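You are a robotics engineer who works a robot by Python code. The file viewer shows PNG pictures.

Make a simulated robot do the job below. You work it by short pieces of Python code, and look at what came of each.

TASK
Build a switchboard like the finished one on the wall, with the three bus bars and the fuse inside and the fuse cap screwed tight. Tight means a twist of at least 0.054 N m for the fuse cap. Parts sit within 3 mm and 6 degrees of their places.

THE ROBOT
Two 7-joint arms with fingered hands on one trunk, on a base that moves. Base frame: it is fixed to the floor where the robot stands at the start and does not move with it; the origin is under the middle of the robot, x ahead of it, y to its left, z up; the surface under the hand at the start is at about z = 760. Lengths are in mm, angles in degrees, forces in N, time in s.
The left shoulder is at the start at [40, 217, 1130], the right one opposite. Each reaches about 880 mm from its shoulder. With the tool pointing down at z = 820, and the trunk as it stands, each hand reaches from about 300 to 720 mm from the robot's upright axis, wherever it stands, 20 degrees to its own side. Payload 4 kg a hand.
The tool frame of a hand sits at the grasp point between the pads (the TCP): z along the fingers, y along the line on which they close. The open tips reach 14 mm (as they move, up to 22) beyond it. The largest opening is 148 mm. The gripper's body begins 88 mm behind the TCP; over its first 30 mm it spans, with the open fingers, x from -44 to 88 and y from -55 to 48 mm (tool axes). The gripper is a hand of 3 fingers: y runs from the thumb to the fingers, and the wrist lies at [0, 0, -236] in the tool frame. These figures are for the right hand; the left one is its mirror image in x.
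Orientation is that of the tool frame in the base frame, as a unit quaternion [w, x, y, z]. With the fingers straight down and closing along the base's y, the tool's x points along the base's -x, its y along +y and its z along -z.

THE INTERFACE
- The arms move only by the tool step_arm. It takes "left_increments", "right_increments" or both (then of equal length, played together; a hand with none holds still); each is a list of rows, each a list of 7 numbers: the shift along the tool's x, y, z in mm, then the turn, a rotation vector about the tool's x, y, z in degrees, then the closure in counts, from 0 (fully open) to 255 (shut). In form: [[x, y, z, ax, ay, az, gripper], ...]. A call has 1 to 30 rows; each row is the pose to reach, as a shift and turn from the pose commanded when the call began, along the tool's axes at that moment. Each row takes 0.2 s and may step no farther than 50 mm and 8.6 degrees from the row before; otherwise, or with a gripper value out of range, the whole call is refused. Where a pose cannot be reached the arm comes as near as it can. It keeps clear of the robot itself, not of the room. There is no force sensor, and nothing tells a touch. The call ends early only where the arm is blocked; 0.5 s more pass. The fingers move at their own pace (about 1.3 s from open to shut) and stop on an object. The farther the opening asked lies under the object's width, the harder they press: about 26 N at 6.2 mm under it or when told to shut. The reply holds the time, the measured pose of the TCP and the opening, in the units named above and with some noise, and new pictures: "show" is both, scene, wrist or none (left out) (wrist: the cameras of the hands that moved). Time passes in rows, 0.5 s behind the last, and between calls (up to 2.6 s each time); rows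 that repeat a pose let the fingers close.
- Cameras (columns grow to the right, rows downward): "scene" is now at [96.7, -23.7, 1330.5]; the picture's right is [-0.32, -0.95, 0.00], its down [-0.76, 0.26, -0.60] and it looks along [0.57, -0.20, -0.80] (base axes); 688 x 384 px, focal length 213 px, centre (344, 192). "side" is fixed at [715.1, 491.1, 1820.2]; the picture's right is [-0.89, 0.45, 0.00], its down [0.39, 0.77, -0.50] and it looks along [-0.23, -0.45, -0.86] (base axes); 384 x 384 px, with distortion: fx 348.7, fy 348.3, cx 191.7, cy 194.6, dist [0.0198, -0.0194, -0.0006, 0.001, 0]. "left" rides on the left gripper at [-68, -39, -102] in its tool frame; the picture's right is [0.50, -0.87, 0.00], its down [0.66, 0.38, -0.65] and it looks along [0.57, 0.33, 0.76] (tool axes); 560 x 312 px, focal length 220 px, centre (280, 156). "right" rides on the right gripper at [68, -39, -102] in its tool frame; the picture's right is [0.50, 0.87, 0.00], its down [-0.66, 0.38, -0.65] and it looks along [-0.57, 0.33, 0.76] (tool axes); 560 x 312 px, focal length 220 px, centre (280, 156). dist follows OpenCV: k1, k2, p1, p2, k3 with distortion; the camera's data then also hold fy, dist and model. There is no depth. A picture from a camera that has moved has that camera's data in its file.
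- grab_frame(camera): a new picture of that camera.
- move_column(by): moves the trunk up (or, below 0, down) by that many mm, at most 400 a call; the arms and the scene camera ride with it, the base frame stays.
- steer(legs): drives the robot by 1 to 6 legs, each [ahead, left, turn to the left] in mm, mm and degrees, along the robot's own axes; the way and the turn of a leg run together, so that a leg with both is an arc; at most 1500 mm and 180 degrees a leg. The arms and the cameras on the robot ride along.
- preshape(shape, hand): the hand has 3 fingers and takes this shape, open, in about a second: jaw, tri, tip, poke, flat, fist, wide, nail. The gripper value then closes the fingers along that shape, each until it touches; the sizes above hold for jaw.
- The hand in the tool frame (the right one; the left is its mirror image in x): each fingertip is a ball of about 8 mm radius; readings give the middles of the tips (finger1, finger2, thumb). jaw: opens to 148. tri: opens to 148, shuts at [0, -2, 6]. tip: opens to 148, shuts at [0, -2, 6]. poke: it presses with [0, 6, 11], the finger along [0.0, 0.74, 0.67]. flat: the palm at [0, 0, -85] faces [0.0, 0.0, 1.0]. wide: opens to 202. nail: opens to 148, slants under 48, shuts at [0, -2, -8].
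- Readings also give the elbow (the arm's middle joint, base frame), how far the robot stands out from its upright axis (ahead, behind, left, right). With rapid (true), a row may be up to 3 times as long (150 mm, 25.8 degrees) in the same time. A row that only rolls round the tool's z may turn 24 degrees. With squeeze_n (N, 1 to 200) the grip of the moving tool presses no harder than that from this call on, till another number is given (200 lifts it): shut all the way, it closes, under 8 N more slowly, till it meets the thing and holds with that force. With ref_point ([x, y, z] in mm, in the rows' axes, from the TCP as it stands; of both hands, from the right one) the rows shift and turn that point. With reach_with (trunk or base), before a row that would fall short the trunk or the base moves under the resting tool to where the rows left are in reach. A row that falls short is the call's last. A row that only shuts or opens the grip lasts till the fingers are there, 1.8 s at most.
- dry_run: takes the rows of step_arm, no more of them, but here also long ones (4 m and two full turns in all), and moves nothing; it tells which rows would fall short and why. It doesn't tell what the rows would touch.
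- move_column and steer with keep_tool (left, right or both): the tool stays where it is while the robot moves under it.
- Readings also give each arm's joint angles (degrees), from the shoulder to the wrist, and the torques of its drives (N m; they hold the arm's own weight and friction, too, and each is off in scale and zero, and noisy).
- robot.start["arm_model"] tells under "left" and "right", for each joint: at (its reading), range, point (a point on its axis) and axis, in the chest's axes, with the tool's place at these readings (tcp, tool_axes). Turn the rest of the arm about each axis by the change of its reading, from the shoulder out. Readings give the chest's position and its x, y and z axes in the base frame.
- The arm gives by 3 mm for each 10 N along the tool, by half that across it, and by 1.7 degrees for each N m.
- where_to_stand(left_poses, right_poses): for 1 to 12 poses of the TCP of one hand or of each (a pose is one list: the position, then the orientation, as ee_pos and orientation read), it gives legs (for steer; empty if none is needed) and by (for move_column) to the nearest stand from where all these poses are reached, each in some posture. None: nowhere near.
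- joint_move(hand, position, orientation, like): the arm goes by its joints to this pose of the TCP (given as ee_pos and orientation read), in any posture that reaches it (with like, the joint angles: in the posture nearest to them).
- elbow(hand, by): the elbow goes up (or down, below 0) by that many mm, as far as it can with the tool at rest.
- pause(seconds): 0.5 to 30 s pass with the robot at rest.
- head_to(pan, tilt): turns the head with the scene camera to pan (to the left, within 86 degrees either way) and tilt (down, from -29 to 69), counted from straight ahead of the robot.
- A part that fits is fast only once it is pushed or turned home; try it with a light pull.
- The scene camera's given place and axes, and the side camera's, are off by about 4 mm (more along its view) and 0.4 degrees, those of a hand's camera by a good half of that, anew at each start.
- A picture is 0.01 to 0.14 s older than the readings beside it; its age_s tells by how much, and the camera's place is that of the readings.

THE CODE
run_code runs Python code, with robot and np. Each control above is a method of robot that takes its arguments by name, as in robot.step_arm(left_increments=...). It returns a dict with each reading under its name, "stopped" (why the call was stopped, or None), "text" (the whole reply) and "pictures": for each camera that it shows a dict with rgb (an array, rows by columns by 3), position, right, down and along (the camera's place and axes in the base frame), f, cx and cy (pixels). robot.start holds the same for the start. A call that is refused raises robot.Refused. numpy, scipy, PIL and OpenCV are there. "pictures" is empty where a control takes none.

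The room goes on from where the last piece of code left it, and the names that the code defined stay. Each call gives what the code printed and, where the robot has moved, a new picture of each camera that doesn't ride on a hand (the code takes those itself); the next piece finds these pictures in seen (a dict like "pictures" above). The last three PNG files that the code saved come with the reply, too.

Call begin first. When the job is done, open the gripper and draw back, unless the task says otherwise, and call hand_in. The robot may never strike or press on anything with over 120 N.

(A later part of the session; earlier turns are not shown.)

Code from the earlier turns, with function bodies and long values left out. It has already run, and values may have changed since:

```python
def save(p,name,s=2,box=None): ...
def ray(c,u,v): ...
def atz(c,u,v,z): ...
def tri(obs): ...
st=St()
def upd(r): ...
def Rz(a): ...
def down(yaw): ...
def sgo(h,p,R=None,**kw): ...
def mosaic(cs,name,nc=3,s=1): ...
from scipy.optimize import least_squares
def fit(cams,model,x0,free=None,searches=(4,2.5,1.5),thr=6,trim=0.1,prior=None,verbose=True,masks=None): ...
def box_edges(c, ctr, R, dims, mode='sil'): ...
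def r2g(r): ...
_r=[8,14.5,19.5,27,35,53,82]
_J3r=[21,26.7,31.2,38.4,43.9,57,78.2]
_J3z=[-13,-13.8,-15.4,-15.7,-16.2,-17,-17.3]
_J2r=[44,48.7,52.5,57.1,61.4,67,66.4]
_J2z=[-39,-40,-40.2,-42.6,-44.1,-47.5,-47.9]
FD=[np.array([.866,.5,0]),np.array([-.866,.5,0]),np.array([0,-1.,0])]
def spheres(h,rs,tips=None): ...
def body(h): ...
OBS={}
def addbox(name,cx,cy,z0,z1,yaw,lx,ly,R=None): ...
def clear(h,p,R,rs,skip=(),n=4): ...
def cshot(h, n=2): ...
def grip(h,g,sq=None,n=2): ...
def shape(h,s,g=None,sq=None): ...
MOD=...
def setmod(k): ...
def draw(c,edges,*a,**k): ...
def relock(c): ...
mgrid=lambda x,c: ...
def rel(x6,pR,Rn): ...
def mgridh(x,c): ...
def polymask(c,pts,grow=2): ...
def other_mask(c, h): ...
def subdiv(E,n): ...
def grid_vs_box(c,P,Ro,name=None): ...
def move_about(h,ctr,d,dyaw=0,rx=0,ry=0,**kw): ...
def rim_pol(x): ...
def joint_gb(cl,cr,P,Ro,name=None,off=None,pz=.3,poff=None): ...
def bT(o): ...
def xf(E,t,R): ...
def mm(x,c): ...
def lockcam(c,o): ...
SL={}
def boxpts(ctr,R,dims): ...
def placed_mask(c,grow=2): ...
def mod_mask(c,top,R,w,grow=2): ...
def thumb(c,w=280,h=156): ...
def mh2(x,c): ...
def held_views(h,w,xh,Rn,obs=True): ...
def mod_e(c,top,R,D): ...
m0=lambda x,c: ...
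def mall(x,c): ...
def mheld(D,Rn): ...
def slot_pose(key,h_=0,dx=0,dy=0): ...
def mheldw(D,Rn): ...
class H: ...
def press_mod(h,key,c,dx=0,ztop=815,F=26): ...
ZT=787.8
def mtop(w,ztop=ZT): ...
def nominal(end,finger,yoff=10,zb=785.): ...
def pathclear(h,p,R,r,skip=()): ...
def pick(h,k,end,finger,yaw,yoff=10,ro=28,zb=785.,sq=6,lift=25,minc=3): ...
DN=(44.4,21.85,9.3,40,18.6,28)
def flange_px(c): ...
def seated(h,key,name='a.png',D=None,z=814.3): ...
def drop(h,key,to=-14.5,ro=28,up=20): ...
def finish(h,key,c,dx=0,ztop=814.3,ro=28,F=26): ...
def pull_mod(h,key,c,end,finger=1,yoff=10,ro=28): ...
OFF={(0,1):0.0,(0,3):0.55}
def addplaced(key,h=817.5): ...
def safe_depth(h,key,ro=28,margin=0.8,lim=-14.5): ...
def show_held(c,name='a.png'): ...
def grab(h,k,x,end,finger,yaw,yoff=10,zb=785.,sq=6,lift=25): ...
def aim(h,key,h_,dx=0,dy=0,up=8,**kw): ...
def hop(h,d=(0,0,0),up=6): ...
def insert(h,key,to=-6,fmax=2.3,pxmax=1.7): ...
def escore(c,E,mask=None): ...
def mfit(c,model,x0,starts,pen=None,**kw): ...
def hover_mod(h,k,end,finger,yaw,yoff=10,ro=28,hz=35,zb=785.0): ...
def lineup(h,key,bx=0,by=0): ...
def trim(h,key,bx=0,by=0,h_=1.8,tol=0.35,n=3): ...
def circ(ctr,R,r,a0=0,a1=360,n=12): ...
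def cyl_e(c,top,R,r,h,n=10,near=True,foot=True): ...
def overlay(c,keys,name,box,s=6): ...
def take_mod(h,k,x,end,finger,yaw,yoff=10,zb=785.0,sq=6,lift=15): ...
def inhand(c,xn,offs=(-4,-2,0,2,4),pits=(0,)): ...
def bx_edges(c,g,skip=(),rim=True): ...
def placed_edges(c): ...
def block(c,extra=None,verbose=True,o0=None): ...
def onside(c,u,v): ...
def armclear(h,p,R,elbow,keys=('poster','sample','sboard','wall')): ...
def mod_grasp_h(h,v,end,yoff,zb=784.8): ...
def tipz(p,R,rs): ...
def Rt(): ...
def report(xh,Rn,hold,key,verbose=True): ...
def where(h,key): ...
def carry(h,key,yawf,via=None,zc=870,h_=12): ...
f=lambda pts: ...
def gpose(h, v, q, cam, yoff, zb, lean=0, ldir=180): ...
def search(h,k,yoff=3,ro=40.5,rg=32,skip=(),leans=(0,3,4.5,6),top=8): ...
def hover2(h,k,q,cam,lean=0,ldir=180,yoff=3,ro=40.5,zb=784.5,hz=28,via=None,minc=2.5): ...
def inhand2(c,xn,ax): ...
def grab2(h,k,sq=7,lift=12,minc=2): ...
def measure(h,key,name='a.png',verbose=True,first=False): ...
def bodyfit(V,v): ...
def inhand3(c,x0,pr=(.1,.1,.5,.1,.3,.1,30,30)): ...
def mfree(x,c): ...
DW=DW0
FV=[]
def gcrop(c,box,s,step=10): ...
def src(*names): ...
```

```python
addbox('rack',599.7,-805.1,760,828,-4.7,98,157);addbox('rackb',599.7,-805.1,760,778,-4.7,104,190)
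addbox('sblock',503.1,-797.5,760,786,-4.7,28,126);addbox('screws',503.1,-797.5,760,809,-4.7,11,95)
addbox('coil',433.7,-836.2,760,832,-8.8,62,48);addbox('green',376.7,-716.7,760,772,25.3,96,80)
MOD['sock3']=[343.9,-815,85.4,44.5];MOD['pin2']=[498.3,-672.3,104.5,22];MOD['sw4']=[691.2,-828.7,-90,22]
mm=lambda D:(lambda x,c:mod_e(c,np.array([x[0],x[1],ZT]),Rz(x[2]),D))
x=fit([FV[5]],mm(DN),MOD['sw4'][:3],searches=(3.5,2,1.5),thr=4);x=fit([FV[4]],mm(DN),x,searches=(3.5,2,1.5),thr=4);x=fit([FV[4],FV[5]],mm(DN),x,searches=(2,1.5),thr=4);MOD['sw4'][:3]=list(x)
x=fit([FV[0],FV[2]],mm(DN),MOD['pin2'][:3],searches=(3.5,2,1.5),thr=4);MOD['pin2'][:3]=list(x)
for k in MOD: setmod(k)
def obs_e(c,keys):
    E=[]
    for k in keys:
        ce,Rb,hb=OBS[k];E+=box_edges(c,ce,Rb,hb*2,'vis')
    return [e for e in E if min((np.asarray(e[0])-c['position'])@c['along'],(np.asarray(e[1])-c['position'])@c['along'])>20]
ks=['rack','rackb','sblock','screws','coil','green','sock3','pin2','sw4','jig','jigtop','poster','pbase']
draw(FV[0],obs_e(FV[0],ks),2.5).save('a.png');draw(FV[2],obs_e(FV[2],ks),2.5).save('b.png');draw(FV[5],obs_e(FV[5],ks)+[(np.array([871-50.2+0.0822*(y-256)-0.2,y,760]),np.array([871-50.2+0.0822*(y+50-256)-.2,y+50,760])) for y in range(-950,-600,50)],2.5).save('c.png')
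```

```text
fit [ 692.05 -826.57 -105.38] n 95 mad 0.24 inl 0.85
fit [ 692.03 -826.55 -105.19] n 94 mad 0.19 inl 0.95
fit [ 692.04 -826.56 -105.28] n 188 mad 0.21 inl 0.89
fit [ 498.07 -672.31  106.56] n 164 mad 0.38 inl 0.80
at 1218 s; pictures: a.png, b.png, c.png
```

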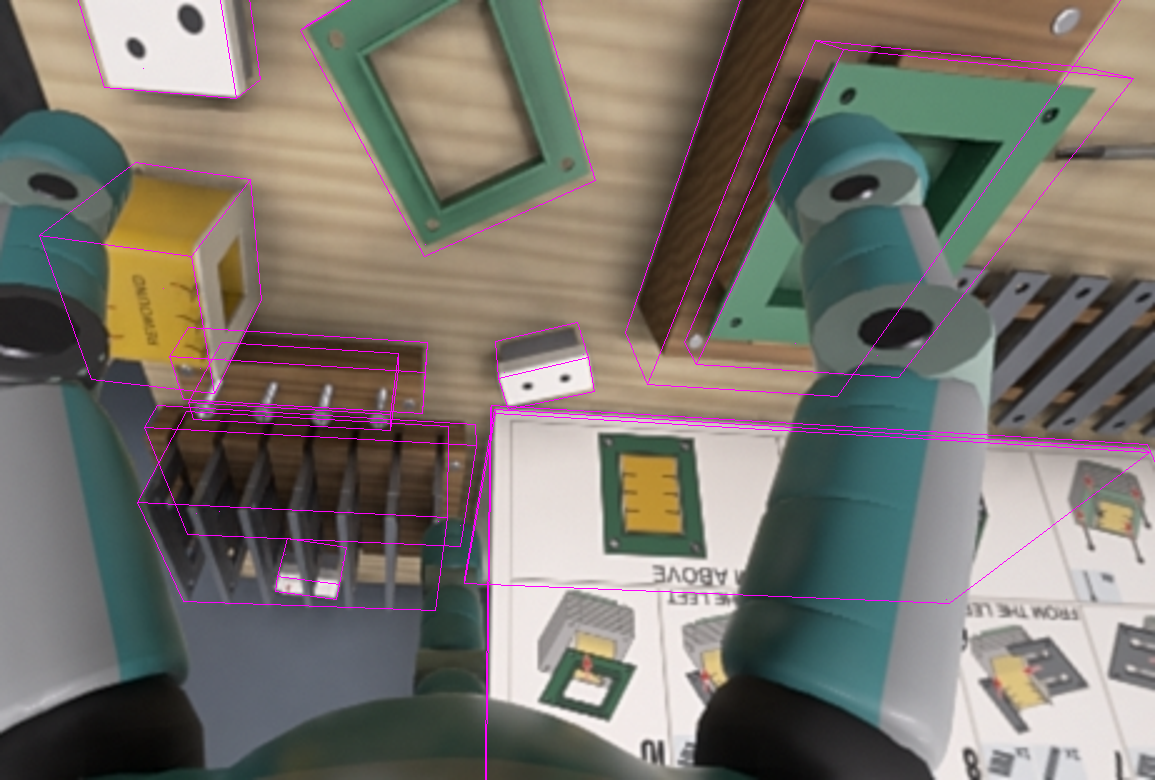

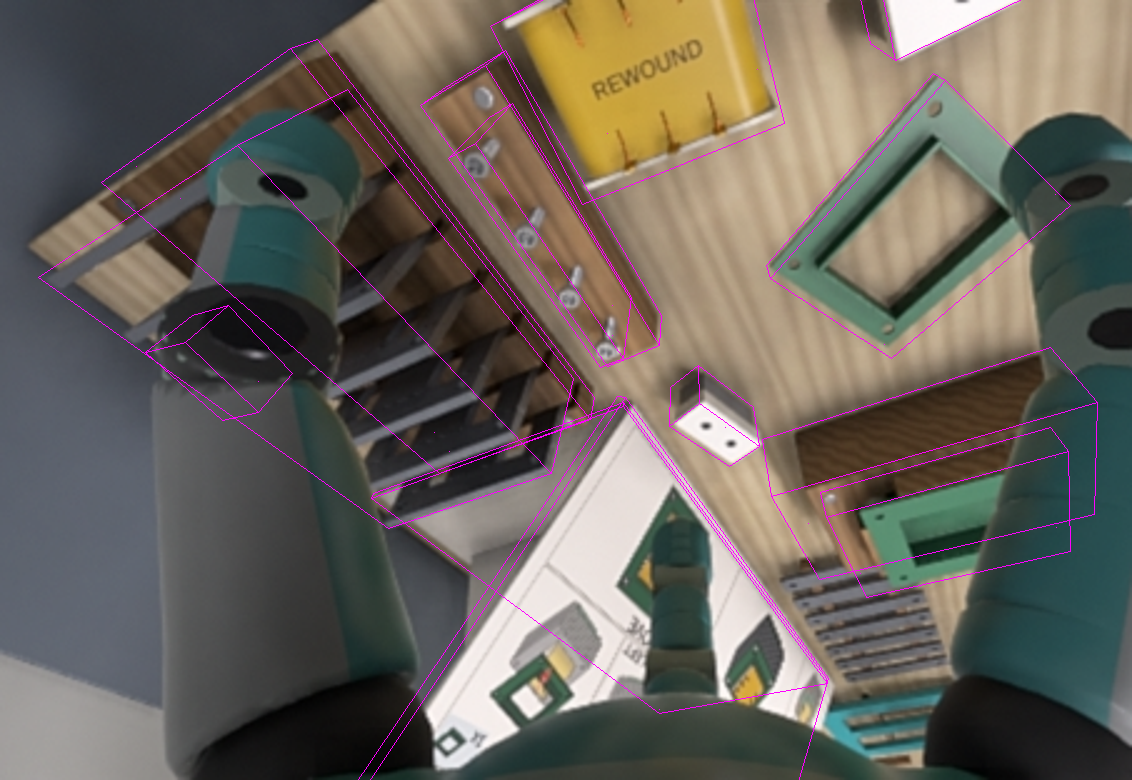

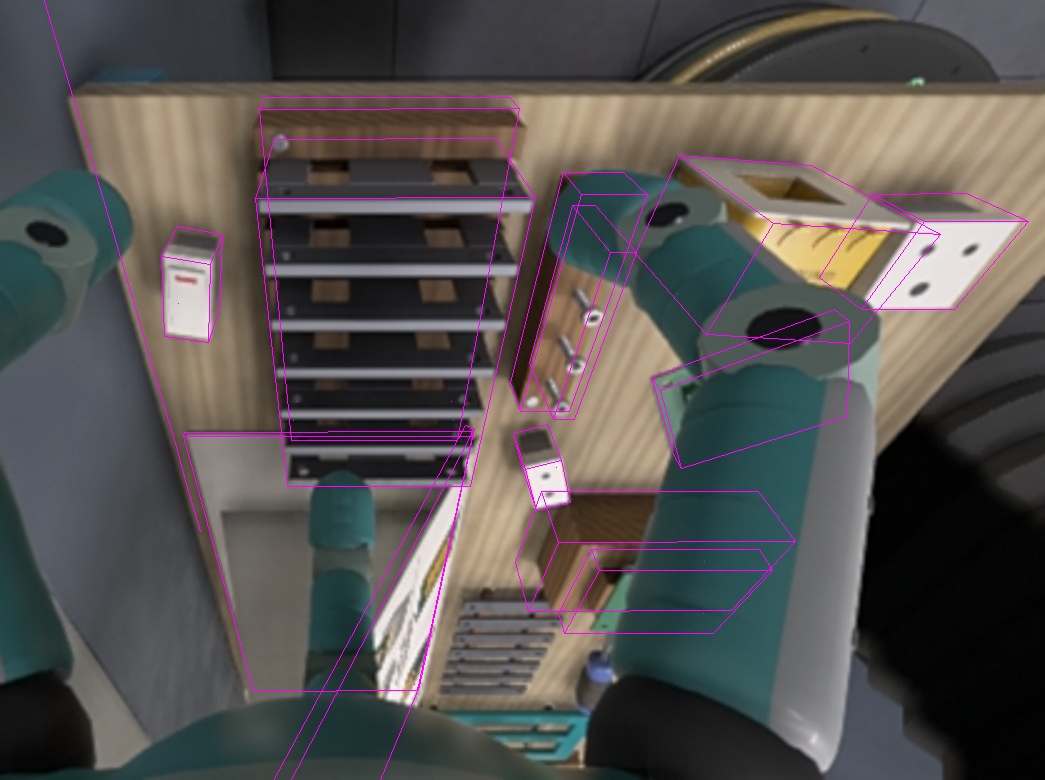

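```python
print('sock3');search('right','sock3',yoff=3,ro=41,rg=32,leans=(0,3))
print('pin2');search('right','pin2',yoff=10,ro=28,rg=20,leans=(0,3,6))
print('sw4');search('right','sw4',yoff=10,ro=28,rg=20,leans=(0,6,9,12))
print(SL[(0,4)],SL[(0,5)],SL[(1,3)]);print(Rt());print(OFF)
```

```text
sock3
(9.6, 1, 0, 145, 0, 0, (9.6, 'green'), [784.5, 784.5, 784.5])
(9.6, 1, 1, 265, 0, 0, (9.6, 'green'), [784.5, 784.5, 784.5])
(9.6, 1, -1, 25, 0, 0, (9.6, 'green'), [784.5, 784.5, 784.5])
(6.2, 2, 0, 235, 3, 120, (8.6, 'coil'), [784.8, 786.0, 783.1])
(6.2, 2, 1, -5, 3, 120, (8.6, 'coil'), [783.1, 784.8, 786.0])
(6.2, 2, -1, 115, 3, 120, (8.6, 'coil'), [786.0, 783.1, 784.8])
(-4.9, 0, 0, 55, 3, 160, (-2.5, 'coil'), [783.3, 784.0, 786.1])
(-4.9, 0, 1, 175, 3, 160, (-2.5, 'coil'), [786.1, 783.3, 784.0])
pin2
(13.6, 2, 0, 257, 0, 0, (13.6, 'sblock'), [784.5, 784.5, 784.5])
(13.6, 2, 1, 17, 0, 0, (13.6, 'sblock'), [784.5, 784.5, 784.5])
(11.6, 2, -1, 137, 3, 160, (14.4, 'sblock'), [785.4, 783.8, 785.2])
(-10.0, 0, 0, 77, 0, 0, (-10.0, 'jig'), [784.5, 784.5, 784.5])
(-10.0, 0, 1, 197, 0, 0, (-10.0, 'jig'), [784.5, 784.5, 784.5])
(-10.0, 0, -1, -43, 0, 0, (-10.0, 'jig'), [784.5, 784.5, 784.5])
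sw4
(-20.6, 2, 0, 45, 6, 120, (-15.8, 'wall'), [783.2, 782.3, 785.8])
(-20.6, 2, -1, 285, 6, 120, (-15.8, 'wall'), [782.3, 785.8, 783.2])
(-23.8, 0, 0, 225, 9, 180, (-16.6, 'wall'), [787.1, 783.3, 781.9])
(-23.8, 0, 1, -15, 9, 180, (-16.6, 'wall'), [781.9, 787.1, 783.3])
(-31.1, 0, -1, 105, 12, 180, (-21.5, 'wall'), [782.9, 781.0, 788.0])
(-50.2, 2, 1, 165, 12, 180, (-40.6, 'wall'), [788.0, 781.0, 786.1])
(33.0, -56.25, 2) (33.0, -90.0, 1) (-33.0, 22.5, 1)
[[ 1.    0.08  0.  ]
 [-0.08  1.   -0.  ]
 [-0.    0.    1.  ]]
{(0, 1): 0.0, (0, 3): 0.55, (1, 4): np.float64(0.04324063656148577), (1, 2): np.float64(0.26947842351527385), (1, 0): np.float64(-0.3779633752239562), (0, 0): np.float64(-0.1737399957212915), (0, 2): np.float64(0.19935140052730027), (1, 5): np.float64(-0.03891472715545774)}
at 1218 s; pictures: none, as the robot has not moved
```

```python
print(_r,_J3r,_J3z,_J2r,_J2z)
def detail(h,p,R,r,keys=('wall','rack')):
    S=np.vstack([spheres(h,r),body(h)]);P=np.asarray(p)+S[:,:3]@R.T
    for k in keys:
        c,Rb,hb=OBS[k];q=abs((P-c)@Rb)-hb;d=np.linalg.norm(np.maximum(q,0),axis=1)+np.minimum(q.max(1),0)-S[:,3]
        print(k,'fingers',[(round(d[i*21:(i+1)*21].min(),1),int(d[i*21:(i+1)*21].argmin())) for i in range(3)],'body',d[63:].round(1))
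for q,cam,lean in[(2,0,6),(2,0,12),(0,0,9),(0,0,12),(0,1,12)]:
    p,R,yw=gpose('right',MOD['sw4'],q,cam,10,784.5,lean,175);print(q,cam,lean,yw);detail('right',p,R,28)
print(robot.start['text'][:3000])
save(seen['side'],'a.png',3)
```

```text
[8, 14.5, 19.5, 27, 35, 53, 82] [21, 26.7, 31.2, 38.4, 43.9, 57, 78.2] [-13, -13.8, -15.4, -15.7, -16.2, -17, -17.3] [44, 48.7, 52.5, 57.1, 61.4, 67, 66.4] [-39, -40, -40.2, -42.6, -44.1, -47.5, -47.9]
2 0 6 44.72375757306175
wall fingers [(np.float64(55.8), 0), (np.float64(20.4), 13), (np.float64(-12.6), 13)] body [ 1.5  3.1 13.7 16.3 -4.9 44.1 44.9]
rack fingers [(np.float64(-17.1), 11), (np.float64(40.3), 12), (np.float64(59.5), 0)] body [ 43.   56.6  88.  111.8 130.5  53.6  70.5]
2 0 12 44.72375757306175
wall fingers [(np.float64(55.4), 0), (np.float64(24.5), 0), (np.float64(-6.8), 13)] body [15.1 18.2 31.4 36.6 20.2 56.1 58.3]
rack fingers [(np.float64(-22.2), 12), (np.float64(34.9), 15), (np.float64(59.1), 0)] body [ 37.2  51.   82.6 106.7 125.6  48.3  65.1]
0 0 9 224.72375757306173
wall fingers [(np.float64(-16.6), 13), (np.float64(38.2), 0), (np.float64(54.2), 0)] body [12.  14.3 26.2 30.1 11.3 22.1 32.6]
rack fingers [(np.float64(60.8), 0), (np.float64(13.1), 13), (np.float64(-16.5), 12)] body [ 38.5  52.4  84.2 108.3 127.3  63.3  75.7]
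0 0 12 224.72375757306173
wall fingers [(np.float64(-13.6), 13), (np.float64(38.2), 0), (np.float64(54.0), 0)] body [18.7 21.8 35.  40.2 23.8 28.3 39.5]
rack fingers [(np.float64(60.5), 0), (np.float64(10.6), 13), (np.float64(-18.4), 12)] body [ 35.7  49.7  81.6 105.9 124.8  60.2  72.7]
0 1 12 -15.276242426938254
wall fingers [(np.float64(54.0), 0), (np.float64(-13.6), 13), (np.float64(38.2), 0)] body [ 18.7  21.8  35.   40.2  23.8 125.  109.3]
rack fingers [(np.float64(-18.4), 12), (np.float64(60.5), 0), (np.float64(10.6), 13)] body [ 35.7  49.7  81.6 105.9 124.8  32.4  53.8]
time: 0.0
left_ee_pos: [400.9, 210.2, 1091.8]
left_orientation: [-0.001, -0.001, 1.0, -0.001]
left_grip_width: 147.8
left_shape: jaw
left_fingertips: [[-71.1, 40.7, 6.0], [70.8, 40.7, 6.3], [-1.0, -82.5, 6.0]]
left_joint angles: [115.2, 45.5, -84.2, 113.7, -111.1, 130.6, -64.8]
left_joint torques: [13.25, -3.0, 5.57, -2.31, 0.03, -0.1, 0.02]
left_elbow: [290.6, 455.2, 1250.0]
right_ee_pos: [436.2, -118.9, 1041.4]
right_orientation: [0.0, 0.002, 1.0, 0.001]
right_grip_width: 148.0
right_shape: jaw
right_fingertips: [[70.6, 40.9, 5.8], [-71.4, 40.4, 5.7], [-0.1, -81.5, 6.0]]
right_joint angles: [103.5, 31.0, -79.4, 108.4, -119.3, 128.6, 124.4]
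right_joint torques: [12.97, -0.99, 4.88, 0.02, 0.18, -0.24, -0.05]
right_elbow: [357.7, -377.7, 1212.3]
trunk travel left (down, up): [-300.0, 206.0]
robot x, y, heading: [1.4, 0.9, -0.1]
stands out: [519.0, 276.0, 523.0, 445.0]
chest position: [3.5, 0.5, 1127.8]
chest axes: [[1.0, 0.0, -0.0044], [0.0, 1.0, -0.0004], [0.0044, 0.0004, 1.0]]
head pan, tilt: [-18.9, 52.9]
at 1218 s; pictures: a.png
```

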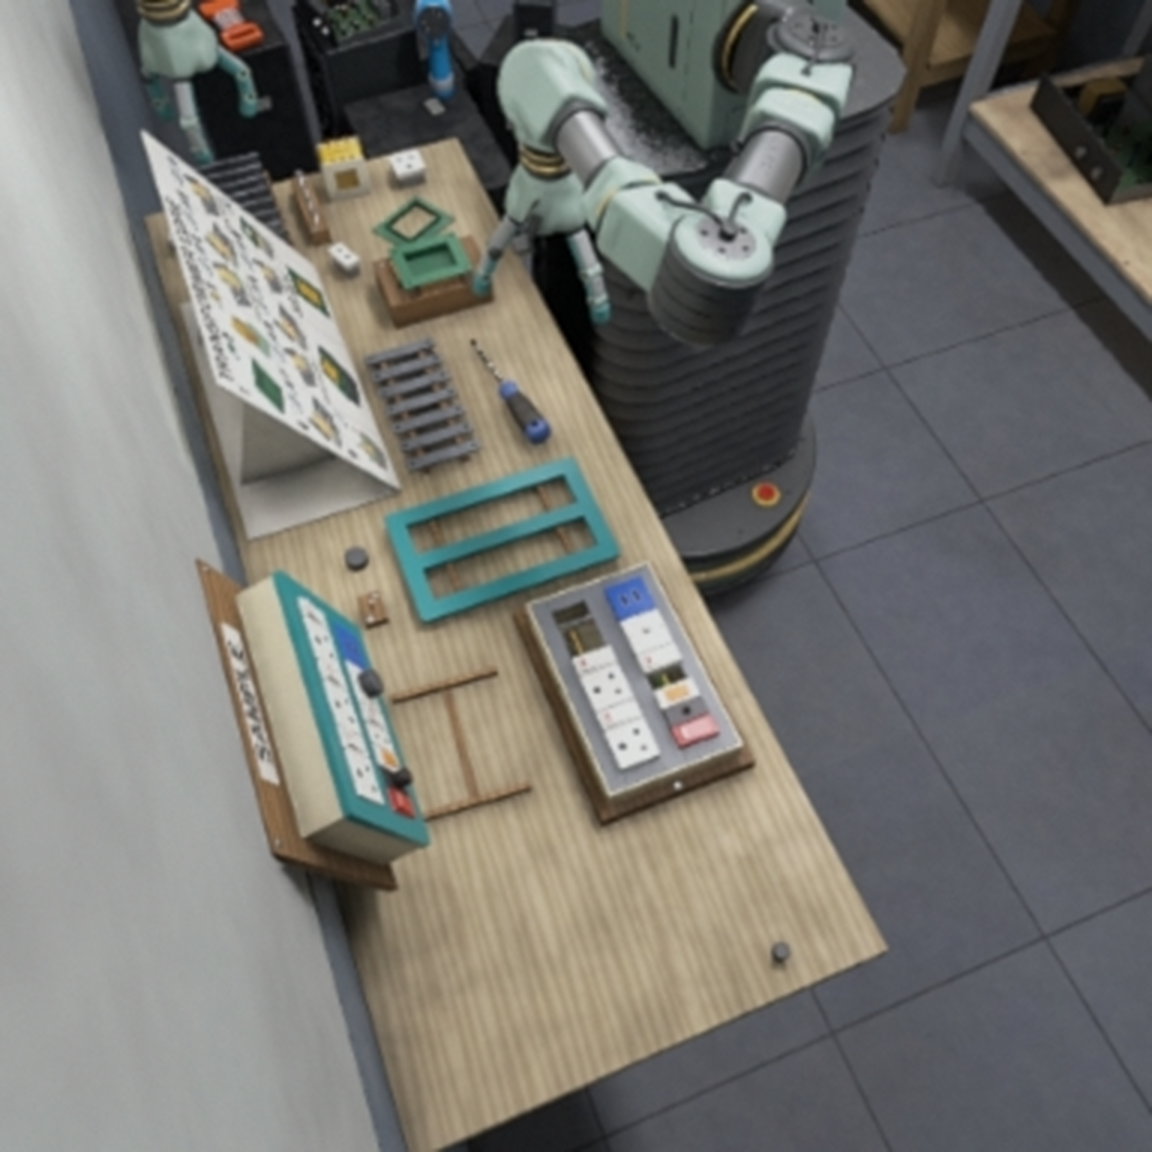

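```python
def wline(x,c):
    # x: wall offset behind bench back edge, height of band
    P=lambda y: np.array([727.7+0.0822*(y+911.8)+x[0],y,x[1]])
    return [(P(y),P(y+50)) for y in range(-1100,-650,50)]
import cv2
obs=[]
for i,c in enumerate(FV):
    g=cv2.GaussianBlur(c['rgb'].astype(float).mean(2),(0,0),1)
    print(i,np.round(c['position']))
mosaic([FV[i] for i in(1,3,4,6)],'a.png',2,1.6)
save(seen['scene'],'b.png',2)
```

```text
0 [ 321. -719. 1002.]
1 [ 390. -799. 1012.]
2 [ 410. -858.  993.]
3 [ 466. -842. 1033.]
4 [ 539. -910. 1027.]
5 [ 605. -959. 1017.]
6 [ 578. -904. 1033.]
at 1218 s; pictures: a.png, b.png
```

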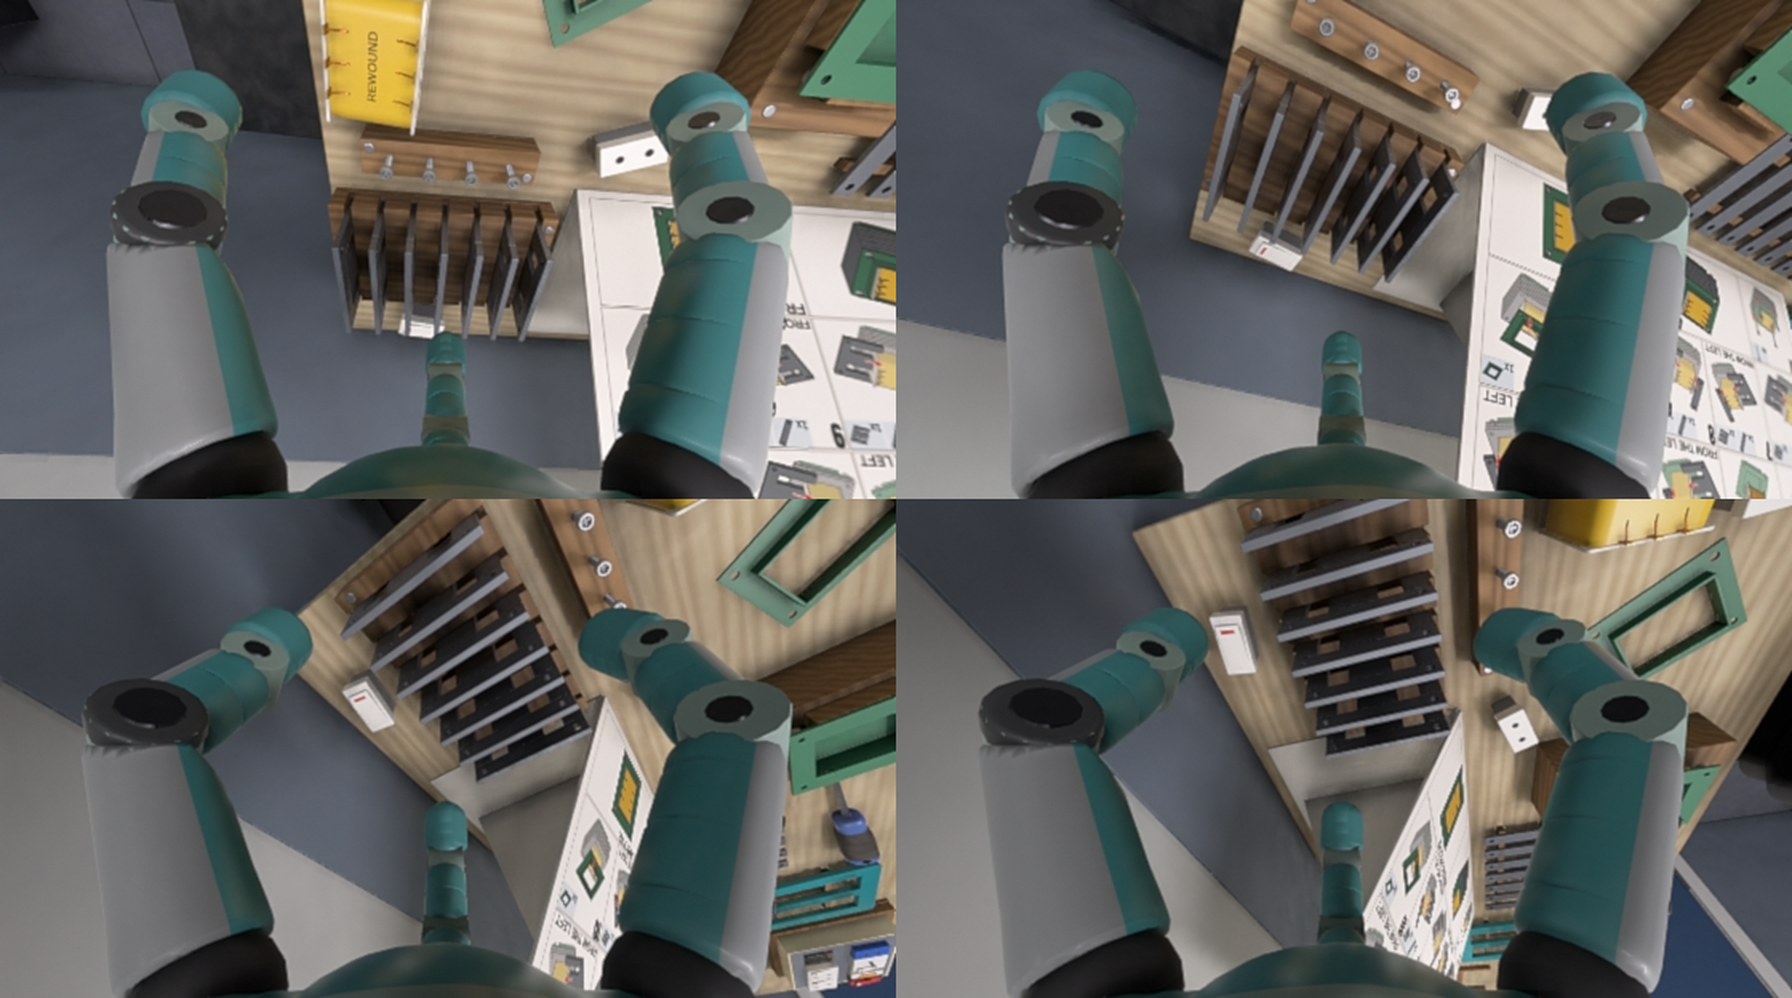

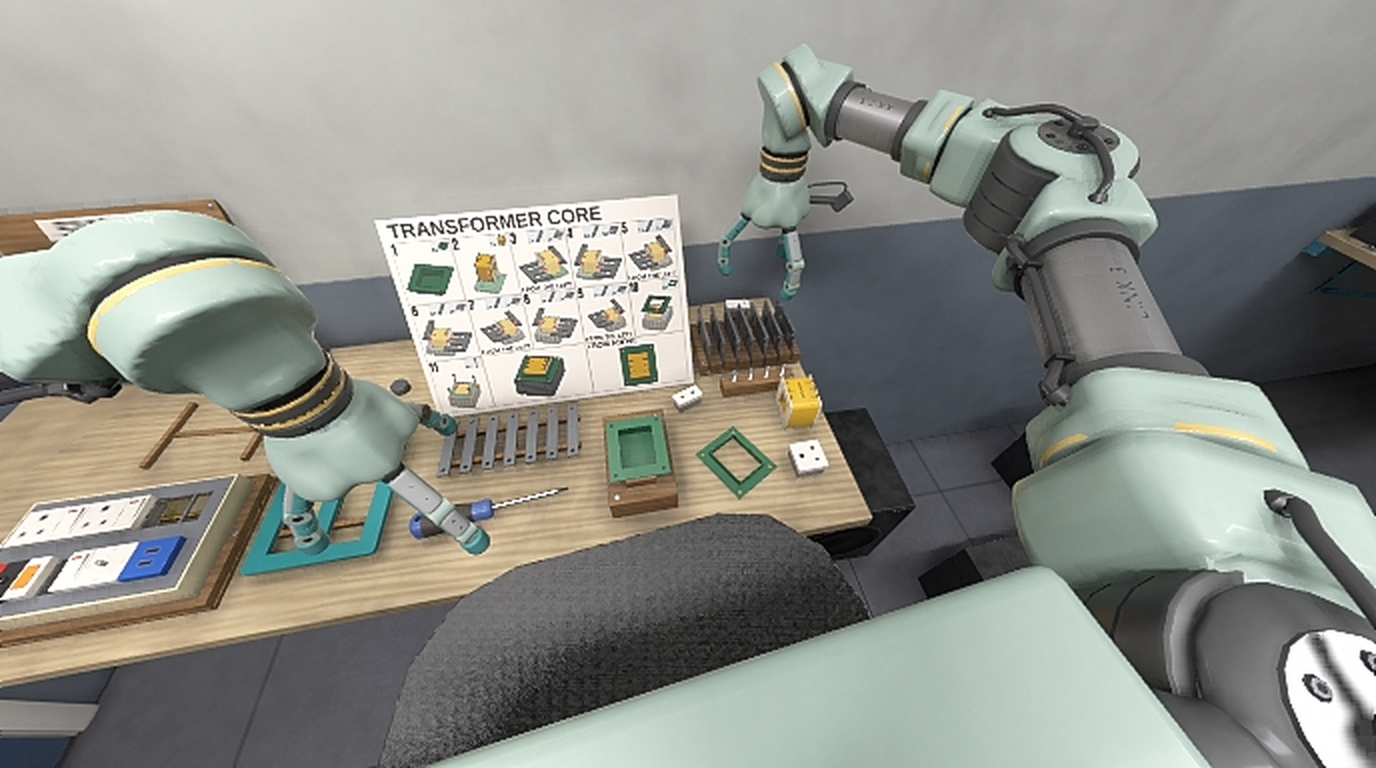

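```python
pts=[(FV[1],40/1.6,453.5/1.6),(FV[1],580/1.6,462/1.6),(FV[3],(905-896)/1.6,316/1.6),(FV[3],(1440-896)/1.6,435.5/1.6),(FV[4],5/1.6,(679-499)/1.6),(FV[4],410/1.6,(910-499)/1.6),(FV[6],(905-896)/1.6,(566-499)/1.6),(FV[6],(1280-896)/1.6,(927-499)/1.6)]
def res(x):
    o=[]
    for c,u,v in pts:
        P=lambda y: np.array([727.7+0.0822*(y+911.8)+x[0],y,x[1]])
        d=ray(c,u,v);n=np.cross(P(-700)-c['position'],P(-900)-c['position']);o.append(220*(n@d)/np.linalg.norm(n)/np.linalg.norm(d))
    return np.array(o)
s=least_squares(res,[0,900]);print(s.x,s.fun)
def wline(x,c):
    P=lambda y: np.array([727.7+0.0822*(y+911.8)+x[0],y,x[1]])
    return [(P(y),P(y+40)) if (P(y)-c['position'])@c['along']>60 else (P(y),P(y)+1e-6) for y in range(-1100,-650,40)]
x=fit(FV[1:],wline,s.x,searches=(4,2.5,1.5),thr=6)
sc=dict(seen['scene']);sc['mask']=None
x=fit(FV[1:]+[sc],wline,x,searches=(4,2.5,1.5),thr=6)
draw(sc,wline(x,sc),2).save('a.png')
print(atz(FV[1],170/1.6,88/1.6,0),atz(FV[1],20/1.6,77/1.6,0),atz(sc,900/2,443/2,0),atz(sc,1000/2,427/2,0))
```

```text
[  4.7  895.72] [-0.86  1.44  0.84 -1.98 -0.83  1.13 -2.43  4.83]
fit [  4.55 898.58] n 399 mad 0.24 inl 0.78
fit [  4.53 898.6 ] n 450 mad 0.26 inl 0.79
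[  677.71 -1550.25     0.  ] [  650.04 -1933.96     0.  ] [  689.49 -1520.82     0.  ] [  655.22 -1921.91     0.  ]
at 1218 s; pictures: a.png
```

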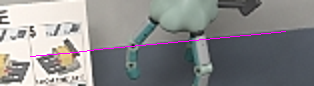

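```python
c,Rb,hb=OBS['wall'];OBS['wall']=(c+Rb[:,0]*5.5,Rb,hb)
sgo('right',[520,-800,960],down(40))
ims=[]
for s_ in('flat','poke'):
    shape('right',s_);print(s_,st.last['right_fingertips'],st.last['right_grip_width'])
    ims.append(cshot('right',1))
    for g in(60,130,255):
        grip('right',g,200,n=2)
    ims.append(cshot('right',1))
mosaic(ims,'a.png',2,1.4)
```

```text
right t1219 p [ 518.6 -802.5  960.7] err [-1.4 -2.5  0.7] aerr [-0.07 -0.15 -0.01] yaw 40.0 w 104.7 q [101, 44, -94, 93, -120, 114, 62]
flat [[18.6, 15.0, 15.5], [-20.3, 10.2, 15.9], [-0.1, 29.8, -8.1]] 0.2
Traceback (most recent call last):
  File "code27", line 16, in cshot
    c=shot(h,n);p,R=st.cmd[h];d=camat(h,p,R,c);d['meas']=c['tcp'];return d
  File "code21", line 31, in shot
    c=_shot2(h,n);c['mask']=tips_mask(c);return c
  File "code18", line 7, in shot
    def shot(h,n=2): return fix(_shot(h,n),h)
                                ~~~~~^^^^^
  File "code14", line 3, in shot
    cs=[cam(h) for i in range(n)]
        ~~~^^^
TypeError: 'int' object is not callable
at 1220 s; pictures: scene, side
```

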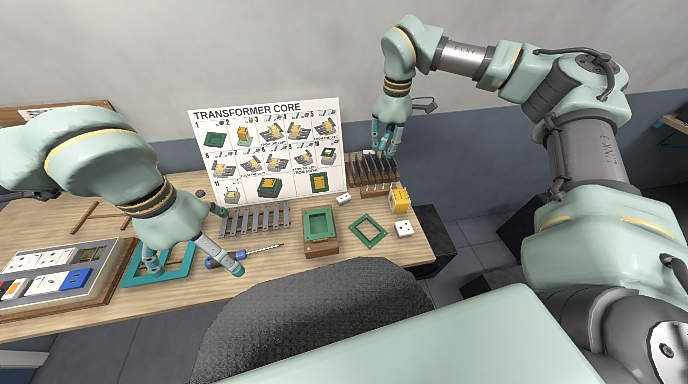

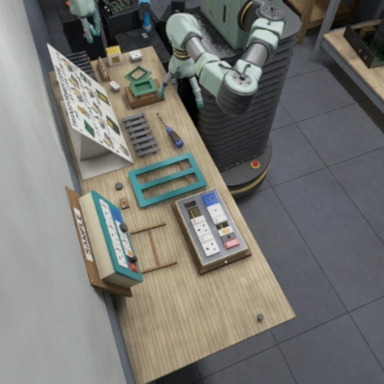

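```python
import linecache,re,ast
defs={}
for k in sorted([k for k in linecache.cache if re.match(r'code\d+$',k)],key=lambda k:int(k[4:])):
    s_=''.join(linecache.getlines(k))
    try: t_=ast.parse(s_)
    except: continue
    for n_ in t_.body:
        if isinstance(n_,ast.FunctionDef): defs[n_.name]=(k,ast.get_source_segment(s_,n_))
print(len(defs));print([n for n in defs if not callable(globals().get(n))])
print(defs.get('cam'));print(defs.get('aim'));print(defs.get('res'));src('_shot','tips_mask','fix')
```

```text
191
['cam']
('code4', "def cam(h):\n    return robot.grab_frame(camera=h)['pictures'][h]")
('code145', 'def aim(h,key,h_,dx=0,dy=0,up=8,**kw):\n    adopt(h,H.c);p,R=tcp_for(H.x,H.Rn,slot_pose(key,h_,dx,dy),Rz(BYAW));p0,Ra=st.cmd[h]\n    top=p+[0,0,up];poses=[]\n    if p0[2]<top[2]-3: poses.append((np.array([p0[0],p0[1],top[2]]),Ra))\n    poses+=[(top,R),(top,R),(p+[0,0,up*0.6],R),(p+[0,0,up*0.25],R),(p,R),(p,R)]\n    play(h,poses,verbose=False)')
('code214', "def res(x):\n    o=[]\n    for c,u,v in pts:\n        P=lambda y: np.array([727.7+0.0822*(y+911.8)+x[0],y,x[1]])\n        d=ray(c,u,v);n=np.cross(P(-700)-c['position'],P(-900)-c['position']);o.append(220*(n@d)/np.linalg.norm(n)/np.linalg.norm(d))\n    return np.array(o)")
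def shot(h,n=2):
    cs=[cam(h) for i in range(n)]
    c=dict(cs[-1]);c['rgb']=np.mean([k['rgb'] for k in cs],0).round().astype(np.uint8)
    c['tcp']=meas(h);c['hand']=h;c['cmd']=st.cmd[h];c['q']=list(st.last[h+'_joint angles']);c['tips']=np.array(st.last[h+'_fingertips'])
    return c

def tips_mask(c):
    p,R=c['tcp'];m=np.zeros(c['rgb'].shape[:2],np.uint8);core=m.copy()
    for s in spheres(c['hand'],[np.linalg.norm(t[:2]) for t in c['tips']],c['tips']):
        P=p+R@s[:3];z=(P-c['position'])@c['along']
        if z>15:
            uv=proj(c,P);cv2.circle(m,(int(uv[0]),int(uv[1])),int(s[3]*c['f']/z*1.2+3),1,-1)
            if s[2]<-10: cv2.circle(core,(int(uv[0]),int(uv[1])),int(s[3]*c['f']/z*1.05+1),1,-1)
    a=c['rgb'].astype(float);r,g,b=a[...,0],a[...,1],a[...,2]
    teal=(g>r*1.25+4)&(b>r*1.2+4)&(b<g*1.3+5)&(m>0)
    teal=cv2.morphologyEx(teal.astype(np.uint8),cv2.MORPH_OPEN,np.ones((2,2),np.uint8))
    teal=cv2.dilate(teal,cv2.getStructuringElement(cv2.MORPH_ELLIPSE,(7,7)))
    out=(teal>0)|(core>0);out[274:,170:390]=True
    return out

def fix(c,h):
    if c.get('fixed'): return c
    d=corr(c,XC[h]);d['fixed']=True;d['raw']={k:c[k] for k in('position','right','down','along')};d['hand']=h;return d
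at 1220 s; pictures: none, as the robot has not moved
```

```python
def cam(h):
    return robot.grab_frame(camera=h)['pictures'][h]
ims=[]
for s_ in('flat','poke'):
    shape('right',s_);upd(robot.pause(seconds=1));print(s_,st.last['right_fingertips'],st.last['right_grip_width'])
    ims.append(cshot('right',1))
    for g_ in(60,130,255):
        grip('right',g_,200,n=2)
    ims.append(cshot('right',1))
mosaic(ims,'a.png',2,1.4)
```

```text
flat [[13.4, 12.0, 14.1], [-15.4, 7.8, 14.5], [-0.3, 33.7, -10.7]] 142.0
right grip 60 w 142.0 tips [[13.4, 12.0, 14.1], [-15.4, 7.8, 14.5], [-0.3, 33.7, -10.7]]
right grip 130 w 142.0 tips [[13.4, 12.0, 14.1], [-15.4, 7.8, 14.5], [-0.3, 33.7, -10.7]]
right grip 255 w 142.0 tips [[13.4, 12.0, 14.1], [-15.4, 7.8, 14.5], [-0.3, 33.7, -10.7]]
poke [[16.7, 8.6, -32.0], [-16.3, 10.2, -31.7], [0.0, 0.2, 6.5]] 0.1
right grip 60 w 0.1 tips [[16.7, 8.6, -32.0], [-16.3, 10.2, -31.7], [0.0, 0.2, 6.5]]
right grip 130 w 0.1 tips [[16.7, 8.6, -32.0], [-16.3, 10.2, -31.7], [0.0, 0.2, 6.5]]
right grip 255 w 0.1 tips [[16.7, 8.6, -32.0], [-16.3, 10.2, -31.7], [0.0, 0.2, 6.5]]
at 1252 s; pictures: scene, side, a.png
```

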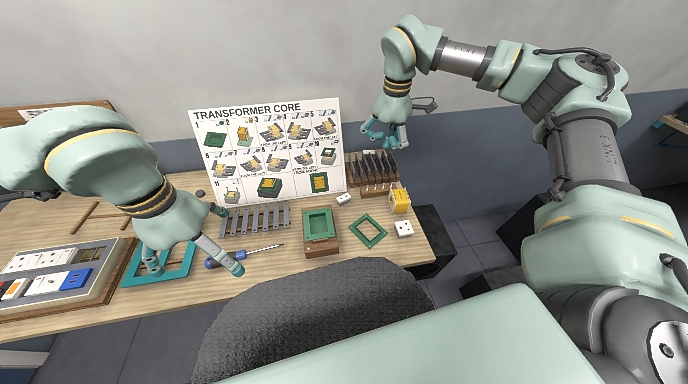

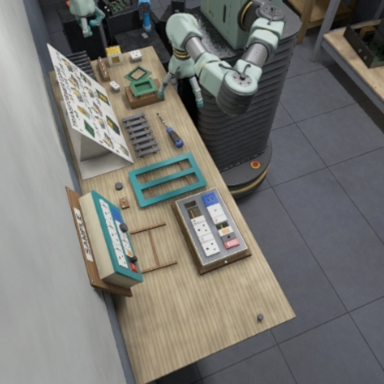

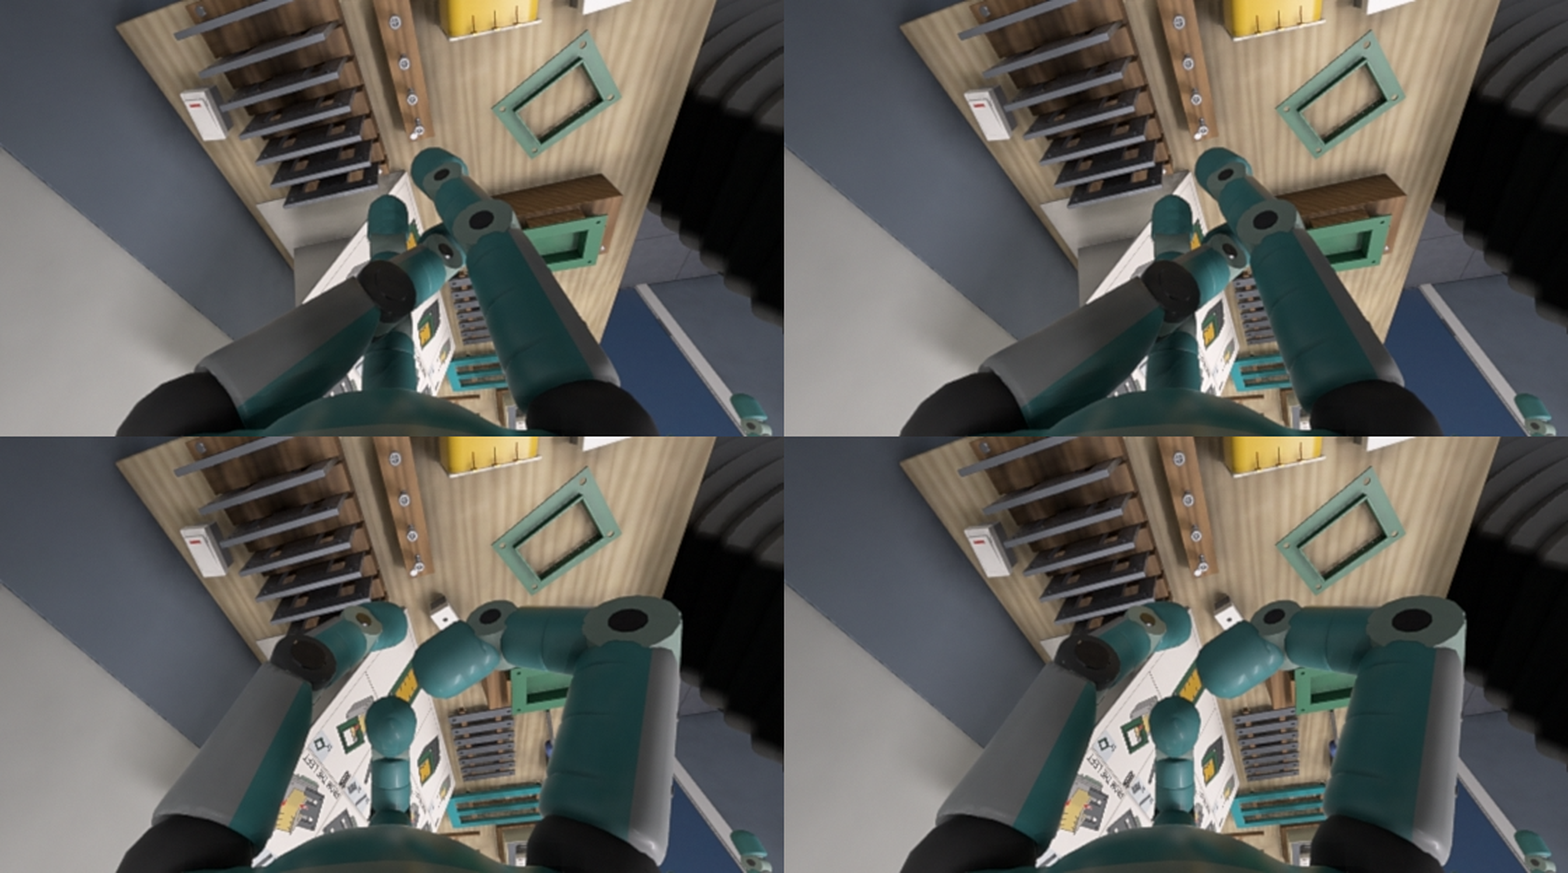

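```python
print(atz(FV[5],169,38,760),atz(FV[3],183.5,149,760),atz(FV[5],400,43,760))
gcrop(FV[5],(160,20,380,200),6).save('a.png')
def scan():
    for y in(-875,-885,-893):
        for x in(675,682,689):
            for yw in(-105,-95,-85):
                best=None
                for lean in(0,4,7,10,13):
                    for ld in(range(150,300,20) if lean else [0]):
                        p,R,yy=gpose('right',[x,y,yw,22],2,0,10,784,lean,ld);cl=min(clear('right',p+[0,0,dz],R,28,skip=['sw4'],n=1)[0] for dz in(0,15,30))
                        sc_=min(cl[0],10)-lean*0.3
                        if best is None or sc_>best[0]: best=(round(sc_,1),lean,ld,cl,tipz(p,R,[21]*3))
                print(x,y,yw,best)
scan()
```

```text
[ 726.49 -912.21  760.  ] [ 724.85 -911.23  760.  ] [ 481.76 -886.57  760.  ]
675 -875 -105 (-18.6, 7, 270, (-16.5, 'rack'), [784.5, 787.6, 783.4])
675 -875 -95 (-13.8, 4, 270, (-12.6, 'rack'), [784.1, 786.2, 783.9])
675 -875 -85 (-9.8, 4, 250, (-8.6, 'rack'), [783.4, 786.0, 784.5])
682 -875 -105 (-17.5, 10, 250, (-14.5, 'rack'), [783.6, 789.4, 784.2])
682 -875 -95 (-12.3, 10, 250, (-9.3, 'rack'), [783.1, 789.2, 784.7])
682 -875 -85 (-9.3, 10, 210, (-6.3, 'rack'), [781.1, 786.3, 786.8])
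689 -875 -105 (-15.7, 13, 250, (-11.8, 'rack'), [783.5, 790.9, 784.2])
689 -875 -95 (-13.2, 13, 210, (-9.3, 'rack'), [780.6, 788.0, 787.3])
689 -875 -85 (-11.8, 13, 170, (-7.9, 'wall'), [780.1, 782.2, 788.0])
675 -885 -105 (-11.9, 4, 250, (-10.7, 'rack'), [783.9, 786.2, 784.1])
675 -885 -95 (-7.1, 4, 230, (-5.9, 'rack'), [783.2, 785.8, 784.7])
675 -885 -85 (-3.3, 7, 190, (-1.2, 'rack'), [781.8, 784.3, 786.2])
682 -885 -105 (-10.1, 13, 250, (-6.2, 'rack'), [783.5, 790.9, 784.2])
682 -885 -95 (-7.1, 10, 210, (-4.1, 'wall'), [781.4, 787.1, 786.5])
682 -885 -85 (-5.6, 13, 170, (-1.7, 'wall'), [780.1, 782.2, 788.0])
689 -885 -105 (-11.0, 10, 210, (-8.0, 'rack'), [781.7, 787.8, 786.2])
689 -885 -95 (-10.1, 13, 170, (-6.2, 'wall'), [779.9, 783.4, 788.1])
689 -885 -85 (-12.6, 13, 170, (-8.7, 'wall'), [780.1, 782.2, 788.0])
675 -893 -105 (-4.7, 4, 230, (-3.5, 'rack'), [783.4, 786.0, 784.5])
675 -893 -95 (-2.8, 4, 170, (-1.6, 'wall'), [782.7, 783.8, 785.3])
675 -893 -85 (-3.5, 7, 170, (-1.4, 'wall'), [781.9, 783.0, 786.2])
682 -893 -105 (-5.0, 10, 210, (-2.0, 'rack'), [781.7, 787.8, 786.2])
682 -893 -95 (-3.8, 13, 170, (0.1, 'wall'), [779.9, 783.4, 788.1])
682 -893 -85 (-6.3, 13, 170, (-2.4, 'wall'), [780.1, 782.2, 788.0])
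689 -893 -105 (-7.4, 13, 190, (-3.5, 'wall'), [780.2, 786.9, 787.7])
689 -893 -95 (-10.7, 13, 170, (-6.8, 'wall'), [779.9, 783.4, 788.1])
689 -893 -85 (-13.2, 13, 170, (-9.3, 'wall'), [780.1, 782.2, 788.0])
at 1252 s; pictures: a.png
```

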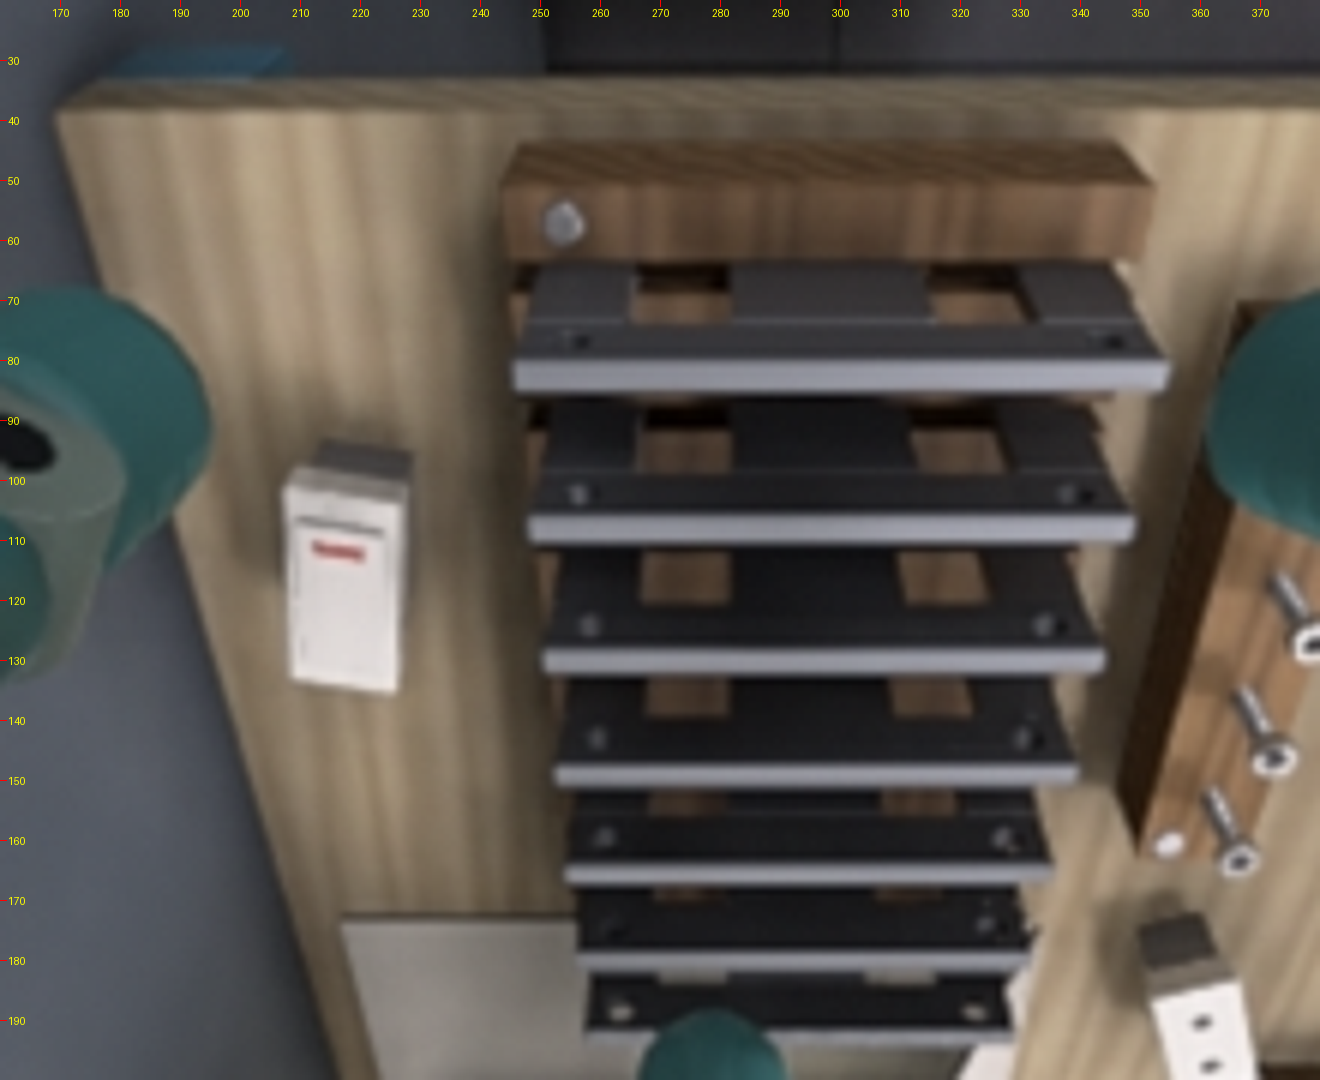

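```python
ims=[]
for s_ in('jaw','tri','tip'):
    shape('right',s_);grip('right',r2g(26),200,n=2);ims.append(cshot('right',1))
mosaic(ims,'a.png',2,1.4)
c=FV[5]
print('base bottom',atz(c,246.5,43.7,760),atz(c,346,43.7,760))
for z in(768,770,772,774): print(z,atz(c,243.5,50.5,z),atz(c,352.5,50.5,z))
for z in(823,826): print('plate',atz(c,245.7,80,z),atz(c,245.7,85,z),atz(c,355,80,z))
print('bench end',atz(c,169,38.3,760),atz(c,370,38.3,760))
```

```text
right grip 192.97297297297297 w 35.2 tips [[22.0, 12.0, 5.9], [-21.7, 13.0, 6.3], [0.2, -24.6, 5.9]]
right grip 192.97297297297297 w 37.0 tips [[21.5, 13.6, 5.8], [-22.3, 13.0, 6.7], [0.0, -25.9, 5.9]]
right grip 192.97297297297297 w 36.7 tips [[21.5, 11.9, 6.0], [-22.4, 12.3, 5.7], [0.3, -26.0, 6.3]]
base bottom [ 645.85 -899.82  760.  ] [ 539.37 -890.77  760.  ]
768 [ 648.95 -895.41  768.  ] [ 533.8  -885.62  768.  ]
770 [ 648.6  -895.92  770.  ] [ 534.37 -886.21  770.  ]
772 [ 648.24 -896.43  772.  ] [ 534.94 -886.8   772.  ]
774 [ 647.89 -896.94  774.  ] [ 535.51 -887.39  774.  ]
plate [ 642.01 -884.82  823.  ] [ 642.87 -880.24  823.  ] [ 543.98 -876.5   823.  ]
plate [ 641.43 -885.97  826.  ] [ 642.28 -881.45  826.  ] [ 544.91 -877.77  826.  ]
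bench end [ 726.61 -911.93  760.  ] [ 514.64 -893.93  760.  ]
at 1263 s; pictures: scene, side, a.png
```

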